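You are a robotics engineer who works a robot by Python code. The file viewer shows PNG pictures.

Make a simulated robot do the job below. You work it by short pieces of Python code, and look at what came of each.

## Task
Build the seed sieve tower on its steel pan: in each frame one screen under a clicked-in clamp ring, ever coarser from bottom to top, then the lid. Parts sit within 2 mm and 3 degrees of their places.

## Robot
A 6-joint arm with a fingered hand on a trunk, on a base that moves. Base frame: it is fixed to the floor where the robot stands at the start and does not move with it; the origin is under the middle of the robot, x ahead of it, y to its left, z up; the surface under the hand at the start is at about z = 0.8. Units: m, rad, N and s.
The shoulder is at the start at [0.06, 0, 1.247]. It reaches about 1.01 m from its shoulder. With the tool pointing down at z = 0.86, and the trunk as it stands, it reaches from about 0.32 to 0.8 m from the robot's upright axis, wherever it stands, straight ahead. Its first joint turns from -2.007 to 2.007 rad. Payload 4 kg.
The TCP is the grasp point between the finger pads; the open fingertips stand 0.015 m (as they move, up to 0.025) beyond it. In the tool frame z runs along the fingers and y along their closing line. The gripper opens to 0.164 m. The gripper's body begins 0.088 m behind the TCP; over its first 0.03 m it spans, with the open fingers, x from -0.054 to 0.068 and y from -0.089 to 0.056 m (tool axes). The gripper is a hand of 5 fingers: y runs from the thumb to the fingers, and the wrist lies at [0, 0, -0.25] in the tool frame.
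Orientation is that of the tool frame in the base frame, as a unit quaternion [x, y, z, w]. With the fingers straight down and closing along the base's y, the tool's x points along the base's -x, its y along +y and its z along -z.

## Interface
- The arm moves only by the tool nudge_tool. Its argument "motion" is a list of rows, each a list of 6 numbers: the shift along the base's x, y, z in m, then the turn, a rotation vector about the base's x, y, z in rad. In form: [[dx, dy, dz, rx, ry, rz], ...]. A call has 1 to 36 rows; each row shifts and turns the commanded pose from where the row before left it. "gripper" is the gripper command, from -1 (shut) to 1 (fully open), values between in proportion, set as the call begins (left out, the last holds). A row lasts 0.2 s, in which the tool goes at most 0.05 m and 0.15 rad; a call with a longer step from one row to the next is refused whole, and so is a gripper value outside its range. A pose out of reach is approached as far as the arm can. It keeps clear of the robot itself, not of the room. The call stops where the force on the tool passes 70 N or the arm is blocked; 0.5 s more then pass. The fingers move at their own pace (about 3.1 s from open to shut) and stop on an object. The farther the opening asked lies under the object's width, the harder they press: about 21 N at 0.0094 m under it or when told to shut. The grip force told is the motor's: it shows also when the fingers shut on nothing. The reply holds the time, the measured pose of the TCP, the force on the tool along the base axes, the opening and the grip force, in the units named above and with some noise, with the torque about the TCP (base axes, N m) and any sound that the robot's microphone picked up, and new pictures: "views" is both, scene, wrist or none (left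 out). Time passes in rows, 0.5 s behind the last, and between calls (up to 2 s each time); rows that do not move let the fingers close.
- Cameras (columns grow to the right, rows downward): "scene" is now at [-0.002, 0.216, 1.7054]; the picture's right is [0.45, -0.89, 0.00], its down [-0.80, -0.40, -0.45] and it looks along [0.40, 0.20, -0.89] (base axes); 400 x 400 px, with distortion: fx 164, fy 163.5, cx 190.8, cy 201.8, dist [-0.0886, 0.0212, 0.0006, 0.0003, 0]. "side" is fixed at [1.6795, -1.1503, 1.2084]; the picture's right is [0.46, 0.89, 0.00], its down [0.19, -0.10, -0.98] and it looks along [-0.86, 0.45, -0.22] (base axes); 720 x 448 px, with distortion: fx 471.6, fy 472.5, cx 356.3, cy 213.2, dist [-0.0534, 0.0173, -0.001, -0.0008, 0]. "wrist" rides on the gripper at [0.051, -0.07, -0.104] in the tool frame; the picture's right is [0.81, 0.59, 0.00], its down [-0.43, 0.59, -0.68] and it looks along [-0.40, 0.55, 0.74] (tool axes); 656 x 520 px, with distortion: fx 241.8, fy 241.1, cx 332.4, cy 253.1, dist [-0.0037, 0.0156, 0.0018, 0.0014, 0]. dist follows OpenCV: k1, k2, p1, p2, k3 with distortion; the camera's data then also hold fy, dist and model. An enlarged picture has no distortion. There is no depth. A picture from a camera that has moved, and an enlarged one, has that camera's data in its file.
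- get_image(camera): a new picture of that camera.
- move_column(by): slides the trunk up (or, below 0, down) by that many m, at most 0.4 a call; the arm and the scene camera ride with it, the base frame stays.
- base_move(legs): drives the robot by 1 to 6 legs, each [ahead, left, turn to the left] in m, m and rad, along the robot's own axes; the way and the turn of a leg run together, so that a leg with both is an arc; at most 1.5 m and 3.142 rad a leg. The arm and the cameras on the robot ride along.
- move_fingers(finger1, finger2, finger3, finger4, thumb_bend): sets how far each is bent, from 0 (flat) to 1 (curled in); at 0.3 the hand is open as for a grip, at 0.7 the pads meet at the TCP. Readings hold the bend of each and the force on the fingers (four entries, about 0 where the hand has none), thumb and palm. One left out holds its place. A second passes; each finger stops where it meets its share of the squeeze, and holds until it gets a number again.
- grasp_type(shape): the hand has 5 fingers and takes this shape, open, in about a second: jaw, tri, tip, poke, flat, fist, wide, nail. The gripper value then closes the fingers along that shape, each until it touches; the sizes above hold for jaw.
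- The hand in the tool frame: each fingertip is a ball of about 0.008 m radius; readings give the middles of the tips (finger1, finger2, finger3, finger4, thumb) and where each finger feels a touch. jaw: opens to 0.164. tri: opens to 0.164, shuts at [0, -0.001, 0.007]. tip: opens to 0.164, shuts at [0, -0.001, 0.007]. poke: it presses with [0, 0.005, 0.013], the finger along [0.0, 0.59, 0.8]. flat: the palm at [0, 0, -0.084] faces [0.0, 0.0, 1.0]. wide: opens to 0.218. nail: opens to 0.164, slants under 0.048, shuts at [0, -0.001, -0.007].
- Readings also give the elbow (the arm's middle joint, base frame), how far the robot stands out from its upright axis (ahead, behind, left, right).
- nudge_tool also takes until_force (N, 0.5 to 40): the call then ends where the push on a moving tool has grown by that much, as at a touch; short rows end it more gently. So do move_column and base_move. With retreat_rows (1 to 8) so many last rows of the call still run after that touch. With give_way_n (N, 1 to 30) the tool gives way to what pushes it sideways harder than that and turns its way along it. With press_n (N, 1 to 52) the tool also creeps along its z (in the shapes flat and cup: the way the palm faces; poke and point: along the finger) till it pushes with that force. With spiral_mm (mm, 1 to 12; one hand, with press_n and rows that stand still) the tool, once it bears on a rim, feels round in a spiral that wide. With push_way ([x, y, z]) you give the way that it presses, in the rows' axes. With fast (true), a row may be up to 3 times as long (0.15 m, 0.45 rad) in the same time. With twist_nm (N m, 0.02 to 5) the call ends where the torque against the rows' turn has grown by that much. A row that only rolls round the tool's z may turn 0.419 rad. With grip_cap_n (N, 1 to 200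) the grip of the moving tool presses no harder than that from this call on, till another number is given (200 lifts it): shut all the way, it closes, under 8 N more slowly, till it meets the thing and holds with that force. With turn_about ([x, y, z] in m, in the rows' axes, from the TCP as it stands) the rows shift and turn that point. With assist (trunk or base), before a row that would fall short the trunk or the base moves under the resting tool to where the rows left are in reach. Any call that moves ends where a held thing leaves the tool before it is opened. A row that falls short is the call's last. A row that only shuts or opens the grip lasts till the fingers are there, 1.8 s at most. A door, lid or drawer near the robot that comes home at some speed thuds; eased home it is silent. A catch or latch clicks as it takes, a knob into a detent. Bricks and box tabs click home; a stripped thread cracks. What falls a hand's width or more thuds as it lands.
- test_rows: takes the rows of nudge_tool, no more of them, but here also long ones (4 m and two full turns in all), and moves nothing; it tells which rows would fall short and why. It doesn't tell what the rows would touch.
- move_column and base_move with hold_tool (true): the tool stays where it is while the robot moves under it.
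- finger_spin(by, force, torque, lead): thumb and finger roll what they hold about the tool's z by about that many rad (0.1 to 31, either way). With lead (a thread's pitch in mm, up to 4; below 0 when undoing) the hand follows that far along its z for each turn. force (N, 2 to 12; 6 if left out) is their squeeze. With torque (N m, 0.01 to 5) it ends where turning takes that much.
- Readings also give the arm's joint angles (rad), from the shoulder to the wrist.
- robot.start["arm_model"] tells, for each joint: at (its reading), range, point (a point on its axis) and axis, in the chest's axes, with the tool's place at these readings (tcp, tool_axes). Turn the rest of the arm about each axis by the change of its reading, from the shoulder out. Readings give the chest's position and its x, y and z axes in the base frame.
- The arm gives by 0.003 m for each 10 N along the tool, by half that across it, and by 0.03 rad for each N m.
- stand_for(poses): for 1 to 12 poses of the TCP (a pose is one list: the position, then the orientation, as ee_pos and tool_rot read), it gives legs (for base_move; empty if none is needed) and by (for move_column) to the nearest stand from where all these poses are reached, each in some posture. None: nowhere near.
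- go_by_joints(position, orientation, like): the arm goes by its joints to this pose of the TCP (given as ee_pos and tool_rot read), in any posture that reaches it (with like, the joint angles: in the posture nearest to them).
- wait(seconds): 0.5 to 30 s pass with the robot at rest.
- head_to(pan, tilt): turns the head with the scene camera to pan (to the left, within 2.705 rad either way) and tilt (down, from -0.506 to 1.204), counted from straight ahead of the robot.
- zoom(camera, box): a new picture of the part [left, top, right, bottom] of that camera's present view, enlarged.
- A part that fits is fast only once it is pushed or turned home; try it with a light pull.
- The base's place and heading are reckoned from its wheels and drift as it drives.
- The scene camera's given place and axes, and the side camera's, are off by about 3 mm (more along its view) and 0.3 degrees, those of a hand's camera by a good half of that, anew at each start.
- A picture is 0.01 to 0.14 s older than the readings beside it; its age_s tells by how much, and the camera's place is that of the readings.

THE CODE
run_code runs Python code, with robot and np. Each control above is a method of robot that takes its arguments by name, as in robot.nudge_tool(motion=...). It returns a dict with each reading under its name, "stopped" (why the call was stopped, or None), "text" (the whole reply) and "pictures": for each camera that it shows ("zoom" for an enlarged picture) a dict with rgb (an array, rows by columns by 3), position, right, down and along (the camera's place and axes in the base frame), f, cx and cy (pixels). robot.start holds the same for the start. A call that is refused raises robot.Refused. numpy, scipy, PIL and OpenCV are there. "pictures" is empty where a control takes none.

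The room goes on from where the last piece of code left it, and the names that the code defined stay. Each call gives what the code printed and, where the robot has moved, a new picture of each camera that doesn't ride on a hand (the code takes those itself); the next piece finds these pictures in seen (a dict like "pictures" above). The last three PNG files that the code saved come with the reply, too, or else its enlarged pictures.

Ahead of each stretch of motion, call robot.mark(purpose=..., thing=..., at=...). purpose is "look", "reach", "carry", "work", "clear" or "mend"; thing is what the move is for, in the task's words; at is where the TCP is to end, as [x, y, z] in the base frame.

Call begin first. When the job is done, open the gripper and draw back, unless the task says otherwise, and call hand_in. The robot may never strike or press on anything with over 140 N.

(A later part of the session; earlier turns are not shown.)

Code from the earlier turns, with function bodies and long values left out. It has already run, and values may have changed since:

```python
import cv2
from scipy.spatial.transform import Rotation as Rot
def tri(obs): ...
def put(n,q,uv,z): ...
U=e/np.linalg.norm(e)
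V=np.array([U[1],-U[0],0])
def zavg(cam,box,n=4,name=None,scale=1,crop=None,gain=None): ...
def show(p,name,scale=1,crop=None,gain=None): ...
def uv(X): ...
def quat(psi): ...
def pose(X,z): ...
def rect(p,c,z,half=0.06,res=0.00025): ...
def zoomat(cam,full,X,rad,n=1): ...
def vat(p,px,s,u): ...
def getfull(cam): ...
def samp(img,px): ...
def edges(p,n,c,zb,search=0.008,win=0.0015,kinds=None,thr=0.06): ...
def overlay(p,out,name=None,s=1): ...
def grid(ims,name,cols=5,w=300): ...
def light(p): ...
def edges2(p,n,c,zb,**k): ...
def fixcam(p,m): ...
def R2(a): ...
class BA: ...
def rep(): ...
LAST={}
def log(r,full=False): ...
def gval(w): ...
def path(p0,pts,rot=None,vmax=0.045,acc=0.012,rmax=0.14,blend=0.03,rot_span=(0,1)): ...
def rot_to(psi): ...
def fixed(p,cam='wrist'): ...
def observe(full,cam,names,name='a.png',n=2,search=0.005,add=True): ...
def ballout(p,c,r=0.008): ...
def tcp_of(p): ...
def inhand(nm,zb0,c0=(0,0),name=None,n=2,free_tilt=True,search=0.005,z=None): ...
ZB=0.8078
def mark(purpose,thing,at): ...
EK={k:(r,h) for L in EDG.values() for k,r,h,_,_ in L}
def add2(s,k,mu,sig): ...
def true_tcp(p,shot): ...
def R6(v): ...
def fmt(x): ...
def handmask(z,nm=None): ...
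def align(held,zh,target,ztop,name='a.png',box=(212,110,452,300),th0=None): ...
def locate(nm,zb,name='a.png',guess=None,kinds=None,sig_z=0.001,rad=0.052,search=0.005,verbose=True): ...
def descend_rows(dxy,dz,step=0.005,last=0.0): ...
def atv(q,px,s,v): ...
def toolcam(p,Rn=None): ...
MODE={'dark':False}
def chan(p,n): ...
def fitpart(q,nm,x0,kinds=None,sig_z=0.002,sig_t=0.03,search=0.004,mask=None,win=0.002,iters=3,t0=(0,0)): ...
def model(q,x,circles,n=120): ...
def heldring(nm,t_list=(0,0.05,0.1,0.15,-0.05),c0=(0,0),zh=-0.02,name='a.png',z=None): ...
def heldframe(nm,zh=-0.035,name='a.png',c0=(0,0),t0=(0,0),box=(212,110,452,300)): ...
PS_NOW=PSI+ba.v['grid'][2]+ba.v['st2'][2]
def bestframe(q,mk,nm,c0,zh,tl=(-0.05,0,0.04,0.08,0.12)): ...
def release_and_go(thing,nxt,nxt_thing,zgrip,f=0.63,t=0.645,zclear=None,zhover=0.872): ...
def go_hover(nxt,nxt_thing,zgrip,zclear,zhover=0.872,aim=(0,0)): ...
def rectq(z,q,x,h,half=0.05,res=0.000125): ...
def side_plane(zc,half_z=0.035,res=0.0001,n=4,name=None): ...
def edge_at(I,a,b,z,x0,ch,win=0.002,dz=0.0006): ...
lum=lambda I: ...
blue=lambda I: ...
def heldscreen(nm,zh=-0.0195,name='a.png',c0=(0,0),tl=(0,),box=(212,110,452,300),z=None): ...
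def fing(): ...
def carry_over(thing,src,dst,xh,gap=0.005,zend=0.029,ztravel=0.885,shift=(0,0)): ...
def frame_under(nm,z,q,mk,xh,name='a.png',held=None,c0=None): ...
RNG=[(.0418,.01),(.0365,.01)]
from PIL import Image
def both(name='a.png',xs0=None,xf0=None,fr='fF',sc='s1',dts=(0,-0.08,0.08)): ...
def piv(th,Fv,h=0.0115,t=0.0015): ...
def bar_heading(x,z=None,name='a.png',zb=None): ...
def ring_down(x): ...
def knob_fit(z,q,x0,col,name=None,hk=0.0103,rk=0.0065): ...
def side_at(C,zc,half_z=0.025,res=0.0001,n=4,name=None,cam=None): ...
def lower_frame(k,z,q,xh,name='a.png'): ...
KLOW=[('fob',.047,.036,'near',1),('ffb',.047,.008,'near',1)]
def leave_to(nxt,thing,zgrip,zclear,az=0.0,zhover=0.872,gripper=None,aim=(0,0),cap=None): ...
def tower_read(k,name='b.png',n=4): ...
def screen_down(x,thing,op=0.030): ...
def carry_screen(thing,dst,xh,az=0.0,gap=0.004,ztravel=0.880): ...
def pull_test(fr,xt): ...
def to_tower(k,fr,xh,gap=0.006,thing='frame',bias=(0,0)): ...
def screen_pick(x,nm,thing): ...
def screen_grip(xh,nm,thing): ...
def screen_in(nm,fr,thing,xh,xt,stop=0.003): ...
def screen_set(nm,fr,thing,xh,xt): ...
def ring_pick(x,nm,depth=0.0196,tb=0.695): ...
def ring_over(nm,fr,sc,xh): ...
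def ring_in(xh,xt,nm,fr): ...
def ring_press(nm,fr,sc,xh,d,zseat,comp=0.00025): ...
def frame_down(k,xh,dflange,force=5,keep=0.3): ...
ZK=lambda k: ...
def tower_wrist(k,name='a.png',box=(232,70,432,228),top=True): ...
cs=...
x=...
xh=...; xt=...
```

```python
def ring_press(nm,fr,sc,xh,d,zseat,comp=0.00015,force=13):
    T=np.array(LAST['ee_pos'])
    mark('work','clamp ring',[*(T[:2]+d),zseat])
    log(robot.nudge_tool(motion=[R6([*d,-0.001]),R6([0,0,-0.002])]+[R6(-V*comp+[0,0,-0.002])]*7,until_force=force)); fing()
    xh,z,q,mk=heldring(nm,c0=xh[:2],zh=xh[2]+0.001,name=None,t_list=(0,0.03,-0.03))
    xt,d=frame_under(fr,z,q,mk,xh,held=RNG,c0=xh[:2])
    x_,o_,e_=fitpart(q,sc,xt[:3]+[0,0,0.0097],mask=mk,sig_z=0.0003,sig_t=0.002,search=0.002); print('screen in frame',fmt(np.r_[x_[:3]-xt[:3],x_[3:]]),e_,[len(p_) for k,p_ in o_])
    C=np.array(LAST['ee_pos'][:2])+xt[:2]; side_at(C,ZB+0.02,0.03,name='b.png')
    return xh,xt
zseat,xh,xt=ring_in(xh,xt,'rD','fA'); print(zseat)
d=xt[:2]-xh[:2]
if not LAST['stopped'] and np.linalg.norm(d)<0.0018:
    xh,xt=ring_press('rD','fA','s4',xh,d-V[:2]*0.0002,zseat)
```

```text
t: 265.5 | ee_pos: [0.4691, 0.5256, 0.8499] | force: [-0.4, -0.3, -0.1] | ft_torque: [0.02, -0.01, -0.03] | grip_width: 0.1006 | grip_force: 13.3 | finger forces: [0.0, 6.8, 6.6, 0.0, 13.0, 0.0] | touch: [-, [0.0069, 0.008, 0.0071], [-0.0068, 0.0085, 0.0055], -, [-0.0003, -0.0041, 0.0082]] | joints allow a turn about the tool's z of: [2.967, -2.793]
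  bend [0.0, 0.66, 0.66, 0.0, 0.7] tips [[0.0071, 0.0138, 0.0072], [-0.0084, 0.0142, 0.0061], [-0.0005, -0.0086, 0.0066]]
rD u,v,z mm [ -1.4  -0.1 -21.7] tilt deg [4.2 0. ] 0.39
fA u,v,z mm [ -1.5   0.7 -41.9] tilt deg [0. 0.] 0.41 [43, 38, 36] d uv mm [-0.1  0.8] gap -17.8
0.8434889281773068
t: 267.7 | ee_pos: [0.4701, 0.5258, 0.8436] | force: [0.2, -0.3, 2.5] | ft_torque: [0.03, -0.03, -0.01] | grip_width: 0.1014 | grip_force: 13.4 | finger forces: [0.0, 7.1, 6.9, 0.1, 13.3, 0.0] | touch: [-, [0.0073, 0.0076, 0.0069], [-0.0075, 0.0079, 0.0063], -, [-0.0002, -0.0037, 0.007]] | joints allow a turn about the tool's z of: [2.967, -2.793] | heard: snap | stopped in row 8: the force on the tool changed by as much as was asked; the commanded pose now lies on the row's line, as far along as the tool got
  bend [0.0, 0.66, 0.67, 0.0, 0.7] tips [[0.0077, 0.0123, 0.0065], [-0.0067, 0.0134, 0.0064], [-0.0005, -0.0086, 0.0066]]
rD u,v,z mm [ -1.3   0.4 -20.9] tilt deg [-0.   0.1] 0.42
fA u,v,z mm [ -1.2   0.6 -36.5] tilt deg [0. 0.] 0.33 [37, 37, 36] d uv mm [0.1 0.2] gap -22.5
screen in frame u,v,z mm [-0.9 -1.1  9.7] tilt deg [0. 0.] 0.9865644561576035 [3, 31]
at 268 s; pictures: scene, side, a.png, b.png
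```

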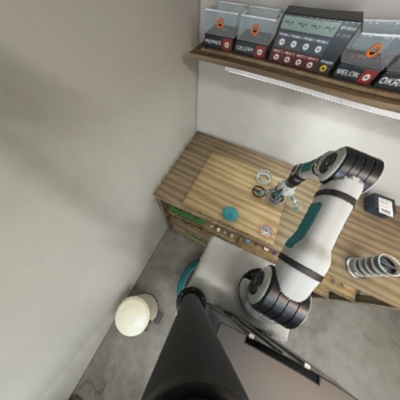

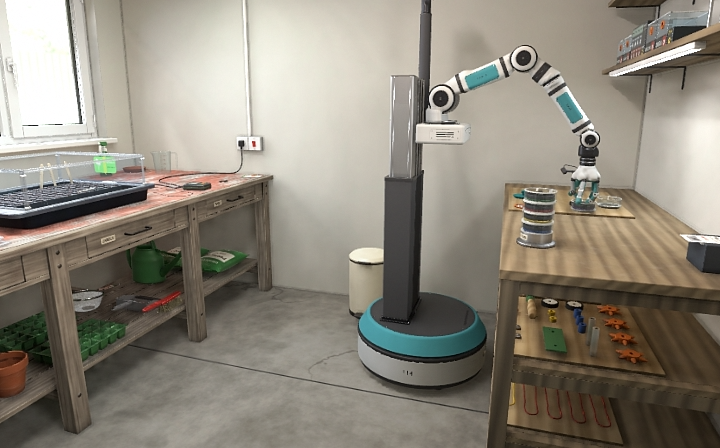

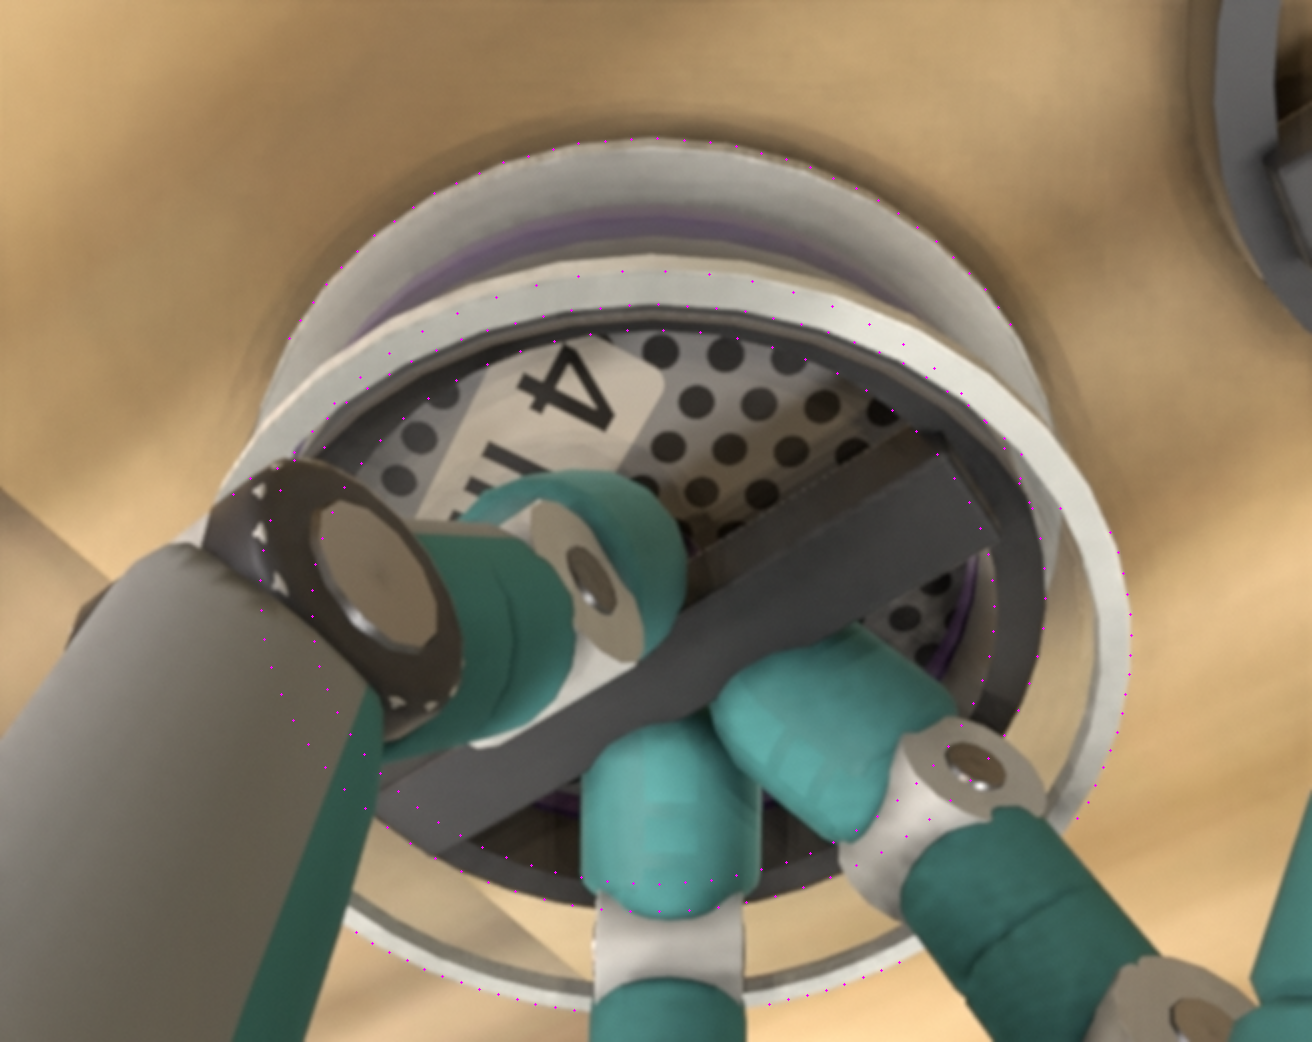

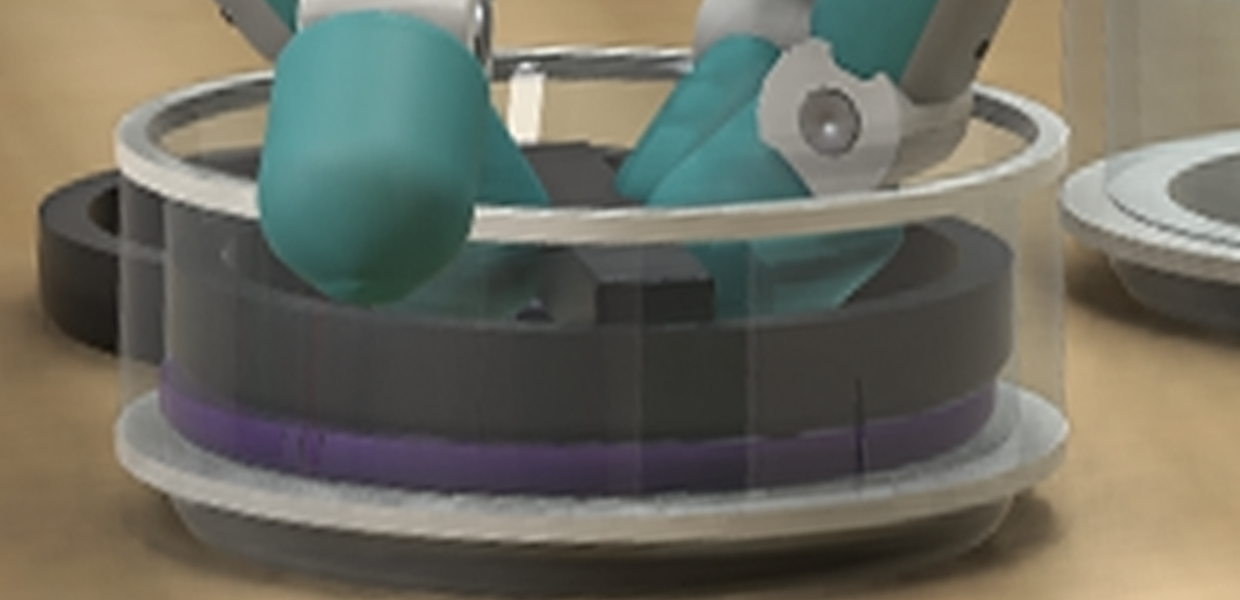

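```python
TOWER=np.array(cs[0]); print('tower axis',TOWER)
def lower_frame(k,z,q,xh,name='a.png'):
    T=np.array(LAST['ee_pos']); zb=ZK(k-1)
    hm=handmask(z)
    hull=np.vstack([p for _,p in model(q,xh,[(.0483,.038),(.0483,.006)],80)]).astype(np.float32)
    M=np.zeros(z['rgb'].shape[:2],np.uint8); cv2.fillConvexPoly(M,cv2.convexHull(hull).astype(np.int32),1)
    mk2=lambda px: hm(px)&(M[np.clip(px[:,1].astype(int),0,M.shape[0]-1),np.clip(px[:,0].astype(int),0,M.shape[1]-1)]==0)
    best=None
    for du in(-0.002,0,0.002):
        xt,o2,e2=fitpart(q,'fE',[*(np.array(TOWER)-T[:2]+U[:2]*du),zb-T[2]],sig_z=0.0008,sig_t=0.002,mask=mk2,search=0.003,kinds=KLOW)
        d=xt[:2]-xh[:2]; print('  ',fmt(xt),round(e2,2),[len(p_) for k_,p_ in o2],'d uv mm',np.round(1000*np.array([d@U[:2],d@V[:2]]),1),'gap',round(1000*(xh[2]-xt[2]-.038),1))
        sc=e2/np.sqrt(sum(len(p_) for k_,p_ in o2))
        if best is None or sc<best[0]: best=(sc,xt,o2)
    overlay(z,best[2]+model(q,xh,[(.047,.038),(.047,.008)],70),name,2)
    return best[1]
EK['fob']=(0.047,0.0353); EK['frb']=(0.047,0.0033); KLOW=[('fob',.047,.0353,'near',1),('frb',.047,.0033,'near',1)]
def to_tower(k,fr,xh,gap=0.008,thing='frame',bias=(0,0)):
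    now=np.array(LAST['ee_pos']); rot=rot_to(PS_NOW); R=Rot.from_rotvec(rot); p=R.apply(xh[:3])
    c=np.array(TOWER)-p[:2]+np.array(bias); zb=ZK(k)
    zend=zb-p[2]; zh=zend+0.006+gap; zt=max(0.915,zh+0.02); far=c-now[:2]; dv=far/np.linalg.norm(far)
    mark('carry',thing,[*c,zend])
    pts=[[*now[:2],0.905],[*(c-dv*0.20),zt],[*c,zt],[*c,zh]]
    rows=path(now,pts,rot=rot,acc=0.006,vmax=0.048,blend=0.02)
    t=robot.test_rows(motion=rows)['text'].split('\n')[0]; print(len(rows),t); assert t.startswith('every')
    log(robot.nudge_tool(motion=rows)); fing()
    z=zavg('wrist',(212,90,452,280),2); q=toolcam(z); mk=handmask(z)
    xh,o1=bestframe(q,mk,fr,p[:2],p[2],tl=(-0.05,-0.02,0,0.03,0.06,0.09))
    xt=lower_frame(k,z,q,xh)
    tower_read(k); return xh,xt
xh=pull_test('fA',xt)
if abs(xh[2]-xt[2])<0.002 and LAST['grip_force']>8:
    xh,xt=to_tower(5,'fA',xh,bias=(U*0.0015-V*0.001)[:2])
```

```text
tower axis [0.6981 0.0073]
t: 268.8 | ee_pos: [0.4693, 0.5247, 0.8556] | force: [0.2, -0.1, -1.7] | ft_torque: [0.03, 0.01, -0.04] | grip_width: 0.1016 | grip_force: 12.2 | finger forces: [0.0, 6.5, 6.5, 0.0, 12.3, 0.0] | touch: [-, [0.0073, 0.0077, 0.0066], [-0.0067, 0.0083, 0.0069], -, [0.0003, -0.004, 0.0062]] | joints allow a turn about the tool's z of: [2.967, -2.793]
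  bend [0.0, 0.66, 0.66, 0.0, 0.7] tips [[0.0077, 0.0123, 0.0065], [-0.0075, 0.0141, 0.0065], [-0.0005, -0.0086, 0.0066]]
fA held u,v,z mm [ -1.1  -0.6 -36.8] tilt deg [2.6 0.2] 0.35 [39, 37, 37]
21 every row is in reach
t: 274.0 | ee_pos: [0.696, 0.0101, 1.0099] | force: [-0.4, -0.3, -0.9] | ft_torque: [-0.04, 0.02, -0.03] | grip_width: 0.1016 | grip_force: 12.7 | finger forces: [0.1, 6.4, 6.3, 0.0, 11.9, 0.0] | touch: [-, [0.0074, 0.0088, 0.0071], [-0.0065, 0.0079, 0.0069], -, [0.0, -0.0039, 0.0074]] | joints allow a turn about the tool's z of: [3.84, -1.92]
  bend [0.0, 0.66, 0.66, 0.0, 0.7] tips [[0.0079, 0.0141, 0.0069], [-0.0075, 0.0141, 0.0065], [-0.0005, -0.0086, 0.0066]]
fA held u,v,z mm [ -1.   -0.7 -37. ] tilt deg [3.3 0.5] 0.38 [16, 38, 38]
   u,v,z mm [ -3.7   0.4 -83.4] tilt deg [0. 0.] 0.89 [17, 36] d uv mm [-2.8  1.1] gap 8.5
   u,v,z mm [ -3.7   0.4 -83.4] tilt deg [0. 0.] 0.96 [17, 36] d uv mm [-2.8  1.1] gap 8.5
   u,v,z mm [ -3.7   0.4 -83.4] tilt deg [0. 0.] 0.96 [17, 36] d uv mm [-2.8  1.1] gap 8.5
[('pan', np.float64(-0.95), np.float64(93.8)), ('f1', np.float64(-1.6), np.float64(94.5)), ('f2', np.float64(-1.35), np.float64(95.2)), ('f3', np.float64(-0.9), np.float64(94.3)), ('f4', np.float64(0.1), np.float64(91.9)), ('f5', np.float64(0.85), np.float64(95.0)), ('top rim', np.float64(1.15), np.float64(90.4))]
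at 274 s; pictures: scene, side, a.png
```

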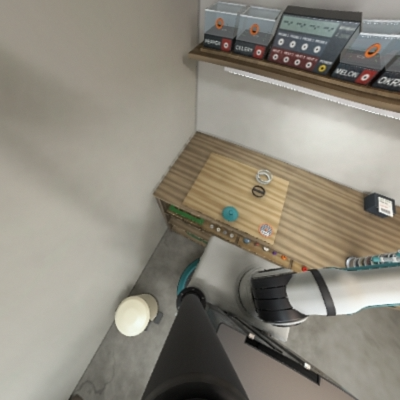

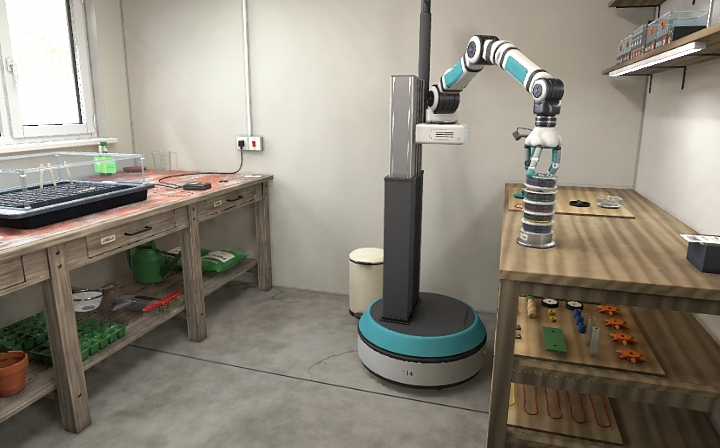

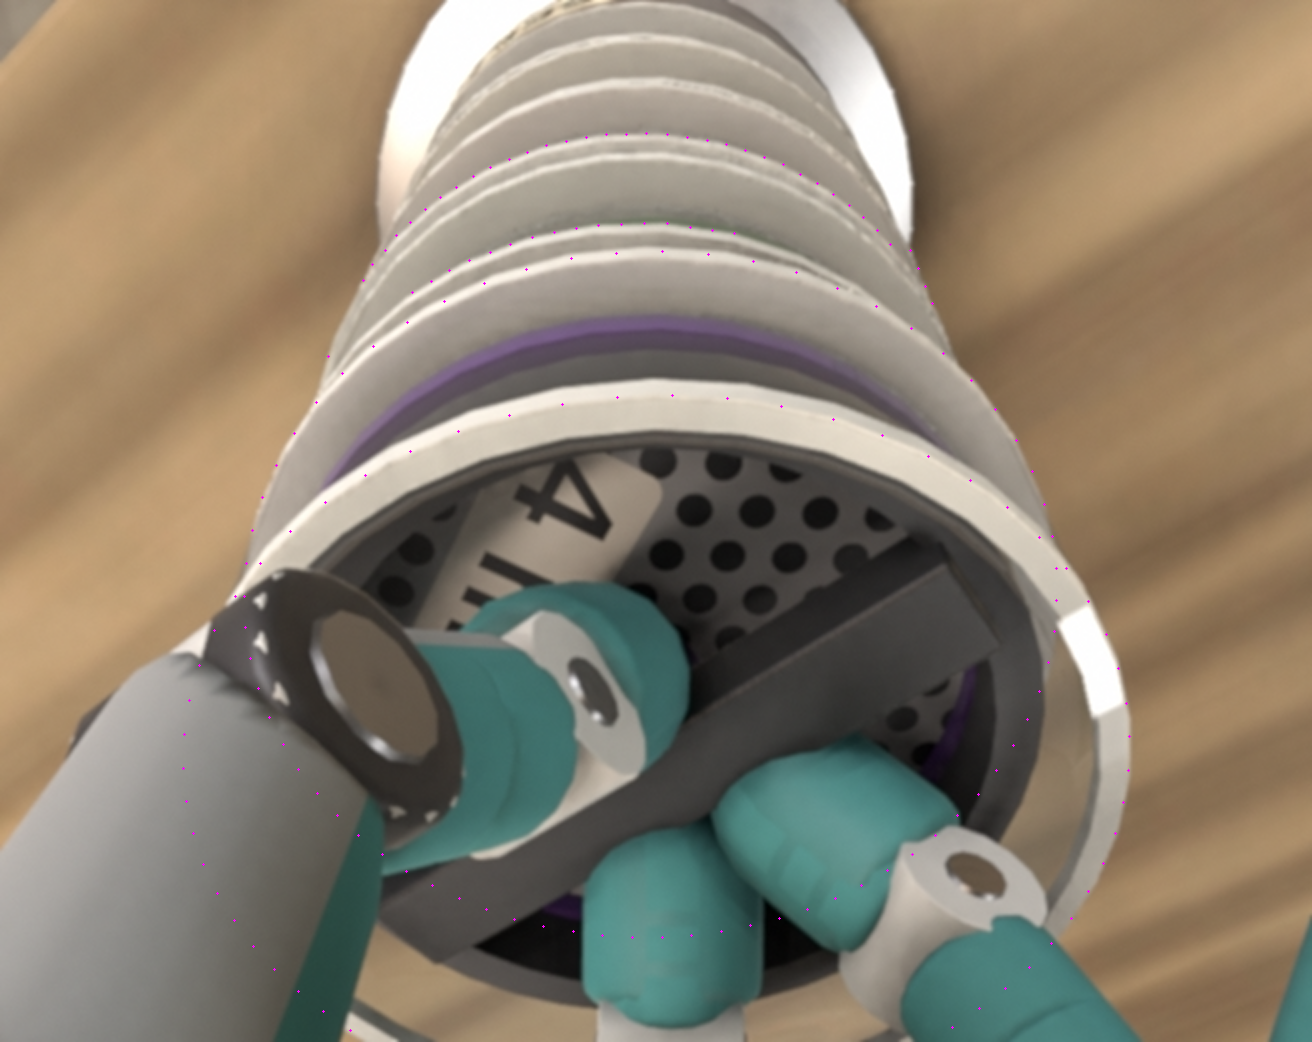

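```python
ZOFF=0.0024
def tower_read(k,name='b.png',n=4,held=0.0,lid=False):
    """V offsets against the pan, from the side camera: each frame (by its clicked-in ring) and each screen"""
    top=ZK(k)+0.038+held+(0.04 if lid else 0.012); zc=(0.812+top)/2
    Is=[]; bs=[]
    edges=np.arange(0.812,top,0.08).tolist()+[top]
    for lo,hi in list(zip(edges[:-1],edges[1:]))[::-1]:
        hz=np.ceil((hi-lo)/2/0.0001)*0.0001; I,a,b,e=side_plane((lo+hi)/2,hz,n=n); Is.append(I); bs.append(b)
    I=np.vstack(Is); b=np.concatenate(bs)
    lum=lambda A:A.mean(-1)
    def cen(z,r,ch,win=0.0028,dz=0.001):
        l=edge_at(I,a,b,z,-r+PANX,ch,win=win,dz=dz); r_=edge_at(I,a,b,z,r+PANX,ch,win=win,dz=dz); return (l+r_)/2,r_-l
    p,w=cen(0.8335,0.047,lambda A:A[...,2]-A[...,0],win=0.002); print('pan at',round(1000*p,2),'width',round(1000*w,1))
    cols=[lambda A:A[...,2]-A[...,0],lambda A:A[...,1]-A[...,2],lambda A:A[...,0]-A[...,1],lambda A:A[...,1]-A[...,0],lambda A:A[...,2]-A[...,1],lambda A:A[...,0]-A[...,2]]
    J=np.clip(I,0,255).astype(np.uint8).copy()
    for j in range(1,k+1):
        z0=ZK(j)+ZOFF+(held if j==k else 0)
        f,wf=cen(z0+0.020,0.0418,lum); s,ws=cen(z0+0.0118,0.0415,cols[j-1],dz=0.0008)
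        print('level',j,'frame %+.2f (w %.1f)  screen %+.2f (w %.1f)  screen in frame %+.2f'%(1000*(f-p),1000*wf,1000*(s-p),1000*ws,1000*(s-f)))
        for c_,w_,zz in((f,wf,z0+0.020),(s,ws,z0+0.0118)):
            for sg in(-1,1): cv2.circle(J,(int((c_+sg*w_/2-a[0])/0.0001),int(np.abs(b-zz).argmin())),3,(255,0,255),-1)
    if name:
        sc=min(1,1300/J.shape[0]); Image.fromarray(cv2.resize(J,None,fx=sc,fy=sc,interpolation=cv2.INTER_AREA)).save(name)
    return I,a,b
PANX=-0.0011
I,a,b=tower_read(5,held=0.0145)
cs=tower_wrist(4,box=(212,60,452,250))
T=np.array(LAST['ee_pos']); fl=xh[:3]+Rot.from_rotvec([xh[3],xh[4],0]).apply([0,0,0.007]); print('held flange vs flange 1',1000*(T[:2]+fl[:2]-cs[0])@np.c_[U[:2],V[:2]])
```

```text
pan at -0.95 width 94.2
level 1 frame -0.35 (w 83.9)  screen +0.45 (w 83.3)  screen in frame +0.80
level 2 frame +0.10 (w 83.8)  screen +0.25 (w 83.3)  screen in frame +0.15
level 3 frame -0.20 (w 84.6)  screen +1.45 (w 83.3)  screen in frame +1.65
level 4 frame +1.15 (w 84.5)  screen +2.60 (w 83.0)  screen in frame +1.45
level 5 frame +0.50 (w 83.6)  screen -0.25 (w 85.3)  screen in frame -0.75
flange 1 [0. 0.] lateral 0.0 lat dir uv [0.79 0.61] 51 1.23
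rim 1 [0.11 0.1 ] lateral 0.15 lat dir uv [0.8  0.61] 52 0.55
rim 2 [0.71 0.55] lateral 0.9 lat dir uv [0.8 0.6] 55 0.51
rim 3 [0.46 0.38] lateral 0.6 lat dir uv [0.8 0.6] 58 0.51
rim 4 [-0.08  1.82] lateral 1.02 lat dir uv [0.8 0.6] 54 0.48
held flange vs flange 1 [ 3.2138 -0.4372]
at 274 s; pictures: b.png, a.png
```

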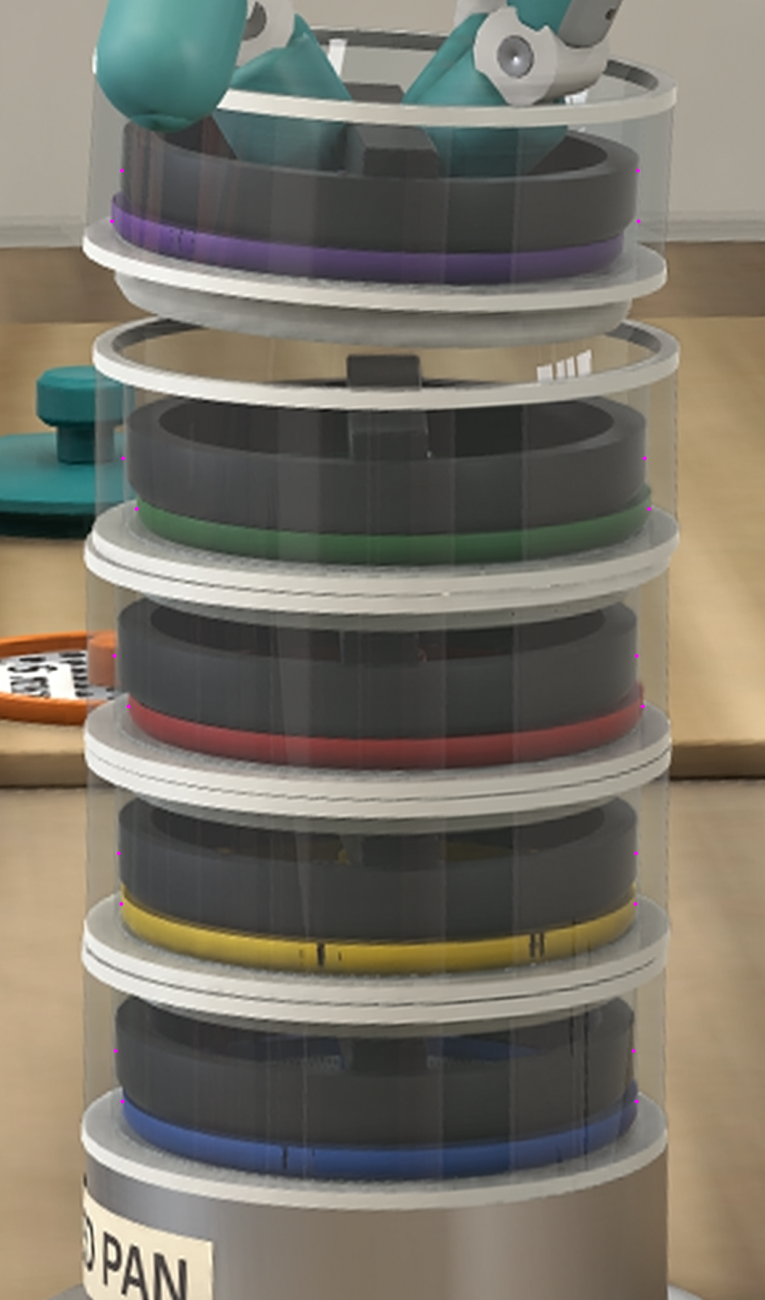

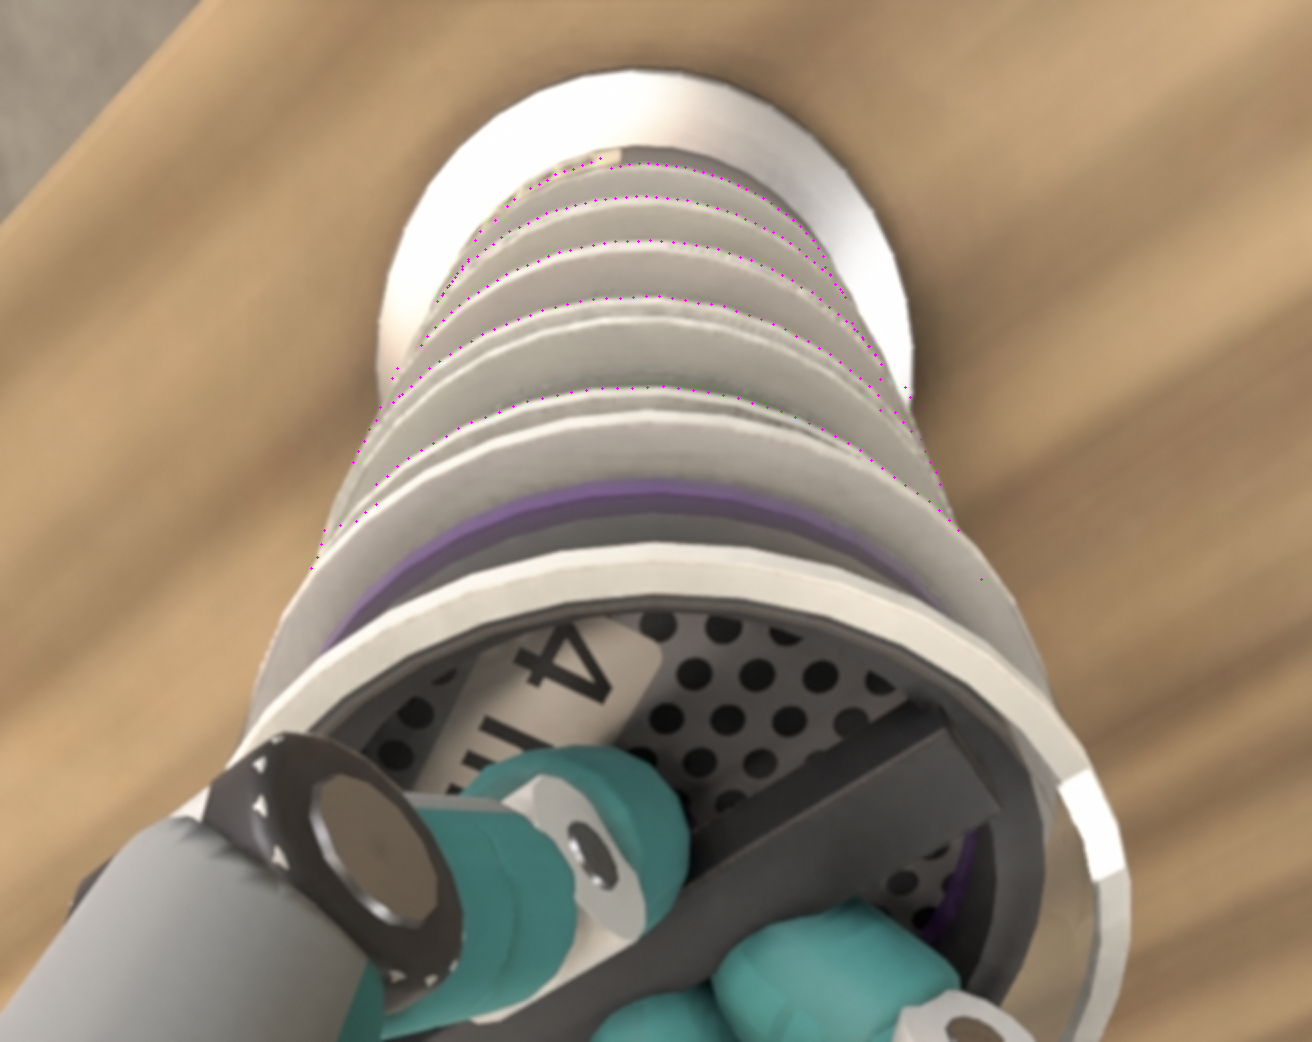

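```python
def frame_lower(k,xh,dflange,above,force=3.0,keep=0.3):
    T=np.array(LAST['ee_pos']); rv=-np.r_[xh[3:],0]; a=np.linalg.norm(rv)
    rv=rv*max(0,1-np.radians(keep)/max(a,1e-6)) if a>np.radians(1.0) else rv*0
    fl=xh[:3]+Rot.from_rotvec([xh[3],xh[4],0]).apply([0,0,0.006]); fl2=Rot.from_rotvec(rv).apply(fl)
    d=np.array(dflange)+(fl-fl2)[:2]; dz=(xt[2]+0.038)-fl2[2]
    mark('carry','frame',T+[*d,dz])
    rows=[[float(v) for v in np.r_[d*0.6,-0.001,rv*0.6]],[float(v) for v in np.r_[d*0.4,-0.002,rv*0.4]]]
    rem=dz+0.003+above; n=int(np.ceil(-rem/0.004)); rows+=[R6([0,0,rem/n])]*n
    log(robot.nudge_tool(motion=rows,until_force=force)); fing(); print('seat z',round(T[2]+dz,4))
frame_lower(5,xh,(-U*0.0028-V*0.0014)[:2],above=0.001)
I,a,b=tower_read(5,held=0.001)
cs=tower_wrist(5,box=(212,60,452,250))
```

```text
t: 275.9 | ee_pos: [0.696, 0.0066, 0.9952] | force: [-0.2, -0.8, -0.4] | ft_torque: [0.01, -0.02, 0.02] | grip_width: 0.1016 | grip_force: 12.8 | finger forces: [0.0, 6.6, 6.4, 0.0, 12.6, 0.0] | touch: [-, [0.0069, 0.0089, 0.0072], [-0.0068, 0.0093, 0.0072], -, [-0.0003, -0.0041, 0.008]] | joints allow a turn about the tool's z of: [4.014, -1.92] | stopped in row 5: the force on the tool changed by as much as was asked; the commanded pose now lies on the row's line, as far along as the tool got
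  bend [0.0, 0.66, 0.66, 0.0, 0.7] tips [[0.0074, 0.0139, 0.0068], [-0.0075, 0.0141, 0.0065], [-0.0005, -0.0086, 0.0066]]
seat z 0.9954
pan at -0.95 width 94.2
level 1 frame -0.35 (w 83.9)  screen +0.55 (w 83.5)  screen in frame +0.90
level 2 frame +0.05 (w 83.7)  screen +0.25 (w 83.3)  screen in frame +0.20
level 3 frame -0.05 (w 83.9)  screen +1.30 (w 83.2)  screen in frame +1.35
level 4 frame -0.65 (w 84.5)  screen +0.90 (w 83.4)  screen in frame +1.55
level 5 frame -0.90 (w 85.2)  screen -2.40 (w 83.4)  screen in frame -1.50
flange 1 [0. 0.] lateral 0.0 lat dir uv [0.83 0.56] 52 0.47
rim 1 [-0.05 -0.18] lateral -0.14 lat dir uv [0.83 0.56] 54 0.54
rim 2 [0.54 0.21] lateral 0.57 lat dir uv [0.83 0.55] 59 0.5
rim 3 [0.45 0.03] lateral 0.39 lat dir uv [0.83 0.56] 60 0.46
rim 4 [-0.47 -0.33] lateral -0.57 lat dir uv [0.83 0.56] 59 0.49
rim 5 [-0.21 -0.83] lateral -0.64 lat dir uv [0.83 0.56] 58 0.49
at 276 s; pictures: scene, side, b.png, a.png
```

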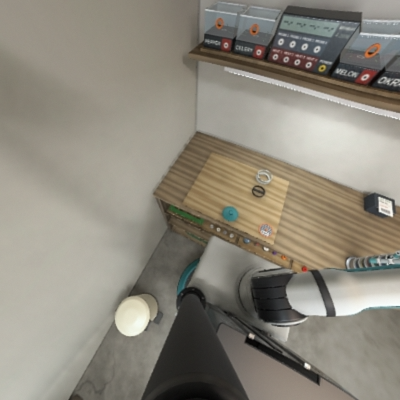

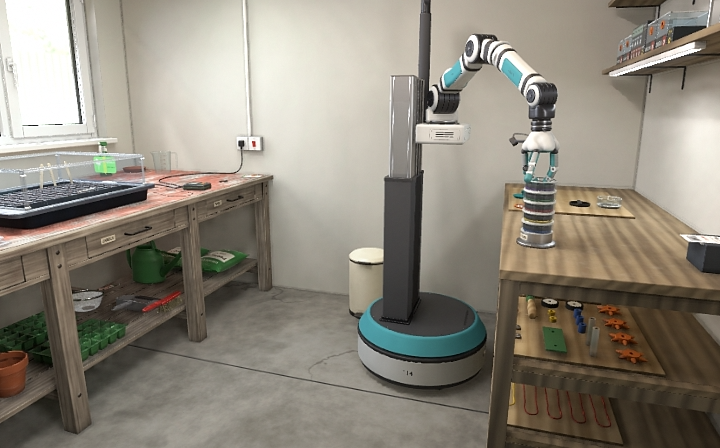

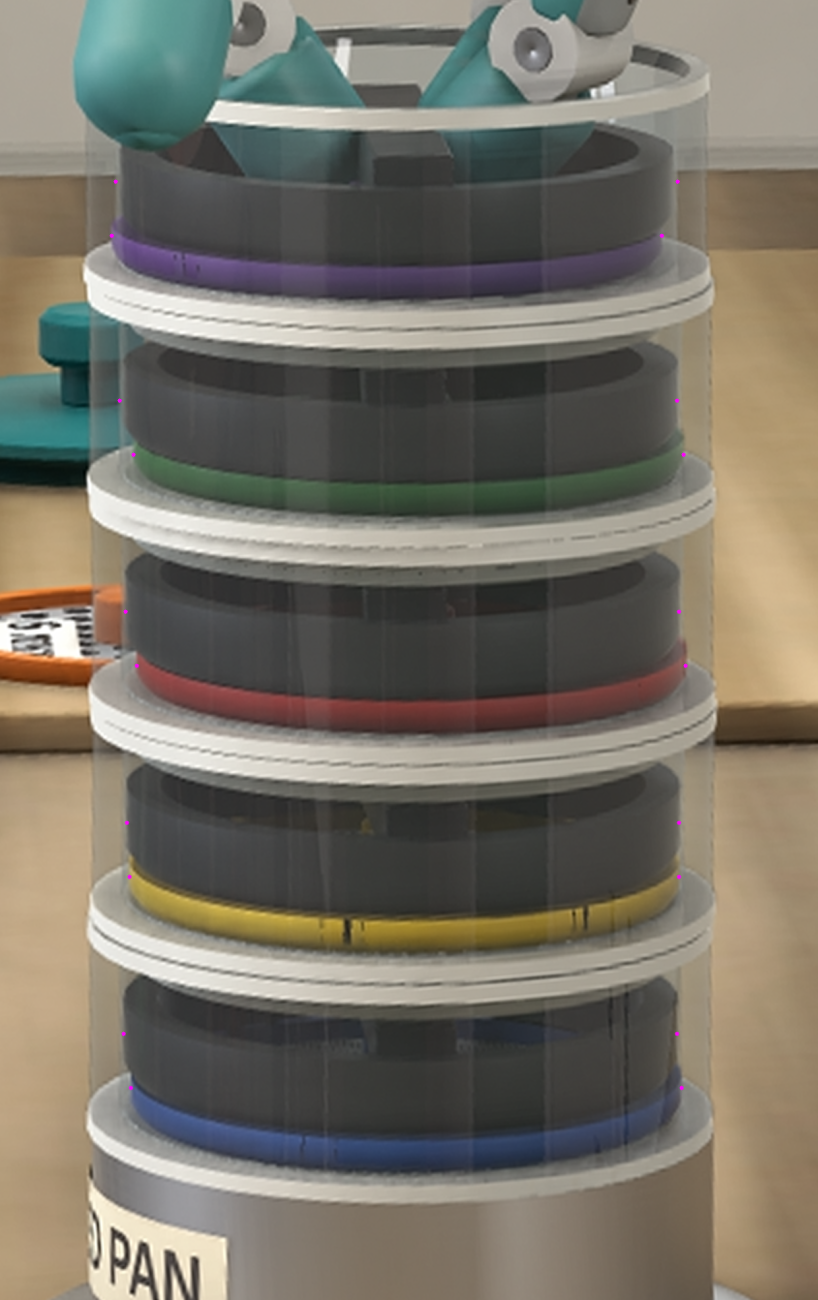

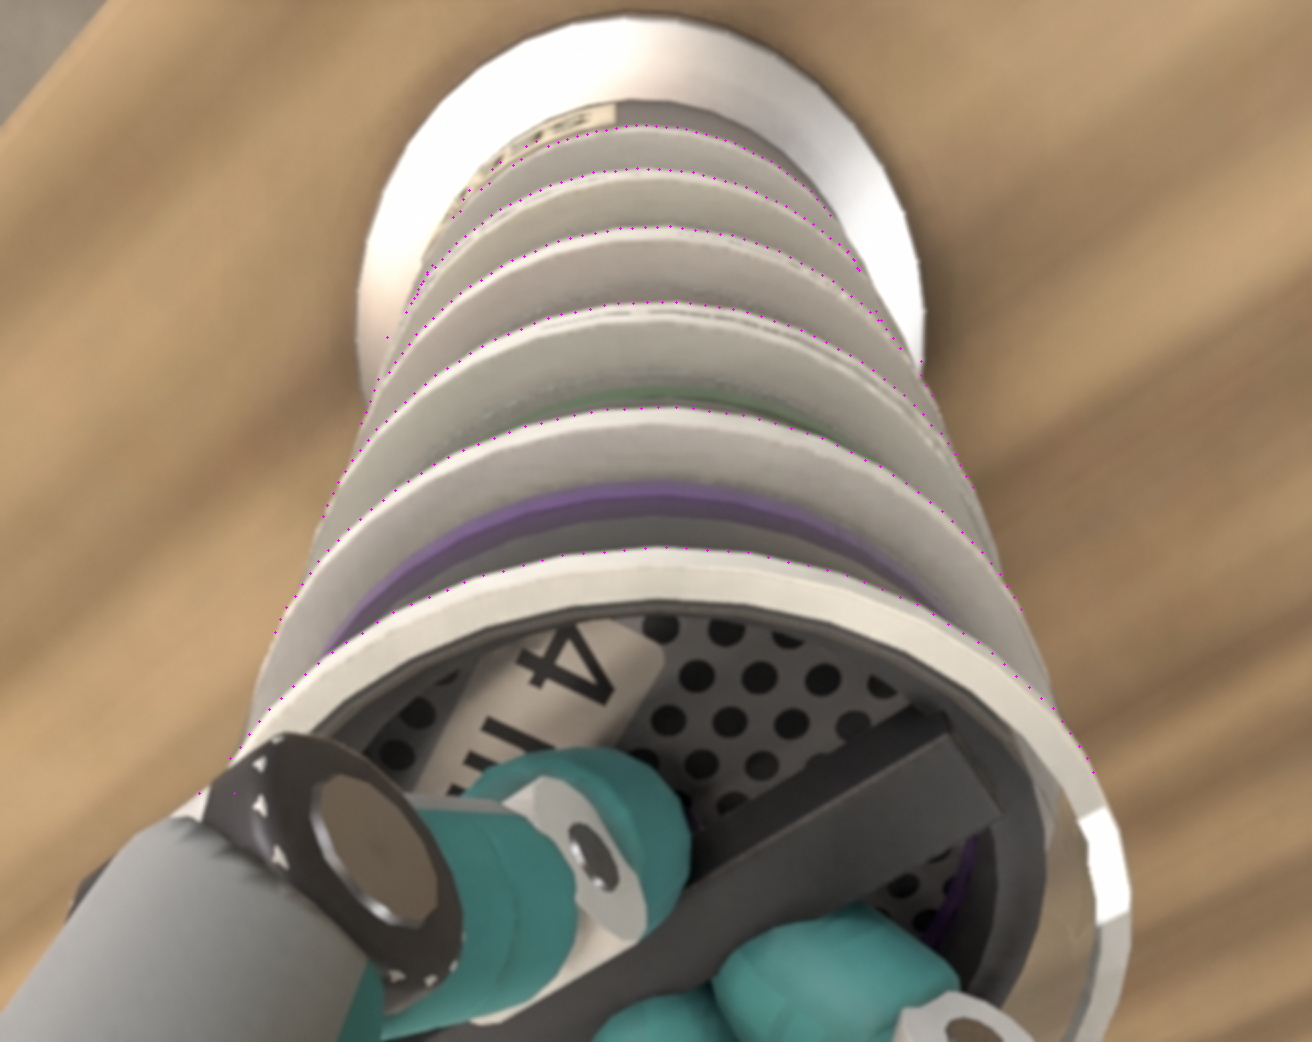

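```python
log(robot.nudge_tool(motion=[R6(U*0.0004+V*0.0011+[0,0,-0.0004])])); fing()
I,a,b=tower_read(5,name=None)
T=np.array(LAST['ee_pos']); mark('clear','frame',T+[0,0,0.03])
log(robot.move_fingers(finger2=0.648,finger3=0.648,thumb_bend=0.665)); fing()
I,a,b=tower_read(5)
cs=tower_wrist(5,box=(212,60,452,250))
```

```text
t: 276.2 | ee_pos: [0.696, 0.0066, 0.9952] | force: [0.1, -0.3, 0.8] | ft_torque: [0.01, 0.0, -0.03] | grip_width: 0.1016 | grip_force: 12.5 | finger forces: [0.1, 6.6, 6.5, 0.0, 12.6, 0.1] | touch: [-, [0.0068, 0.0098, 0.0076], [-0.007, 0.0092, 0.0071], -, [0.0002, -0.004, 0.007]] | joints allow a turn about the tool's z of: [4.014, -1.92]
  bend [0.0, 0.66, 0.66, 0.0, 0.7] tips [[0.0074, 0.0139, 0.0068], [-0.0075, 0.0141, 0.0065], [-0.0005, -0.0086, 0.0066]]
pan at -0.95 width 94.2
level 1 frame -0.35 (w 83.9)  screen +0.50 (w 83.4)  screen in frame +0.85
level 2 frame +0.05 (w 83.7)  screen +0.25 (w 83.3)  screen in frame +0.20
level 3 frame -0.05 (w 83.9)  screen +1.30 (w 83.2)  screen in frame +1.35
level 4 frame -0.65 (w 84.5)  screen +0.90 (w 83.4)  screen in frame +1.55
level 5 frame -1.45 (w 84.1)  screen -2.40 (w 83.4)  screen in frame -0.95
t: 277.3 | ee_pos: [0.6961, 0.0067, 0.995] | force: [0.1, -0.3, 0.0] | mean force: [-0.19, -0.47, 0.27] | ft_torque: [0.0, 0.0, 0.02] | grip_width: 0.0997 | grip_force: 0.0 | finger forces: [0.0, 0.0, 0.0, 0.1, 0.0, 0.0]
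  bend [0.01, 0.64, 0.64, 0.0, 0.66] tips [[0.0123, 0.0171, 0.0073], [-0.0114, 0.0171, 0.0071], [0.0005, -0.0175, 0.007]]
pan at -0.95 width 94.2
level 1 frame -0.35 (w 83.9)  screen +0.50 (w 83.4)  screen in frame +0.85
level 2 frame +0.05 (w 83.7)  screen +0.20 (w 83.4)  screen in frame +0.15
level 3 frame -0.05 (w 83.9)  screen +1.30 (w 83.2)  screen in frame +1.35
level 4 frame -0.65 (w 84.5)  screen +0.90 (w 83.4)  screen in frame +1.55
level 5 frame -1.40 (w 85.0)  screen -2.75 (w 83.3)  screen in frame -1.35
flange 1 [0. 0.] lateral 0.0 lat dir uv [0.83 0.56] 50 0.41
rim 1 [-0.06 -0.19] lateral -0.15 lat dir uv [0.83 0.56] 53 0.49
rim 2 [0.53 0.18] lateral 0.54 lat dir uv [0.83 0.56] 59 0.45
rim 3 [0.46 0.03] lateral 0.4 lat dir uv [0.83 0.56] 60 0.47
rim 4 [-0.61 -0.57] lateral -0.83 lat dir uv [0.82 0.57] 59 0.58
rim 5 [-0.12 -1.28] lateral -0.82 lat dir uv [0.82 0.57] 59 0.43
at 277 s; pictures: scene, side, b.png, a.png
```

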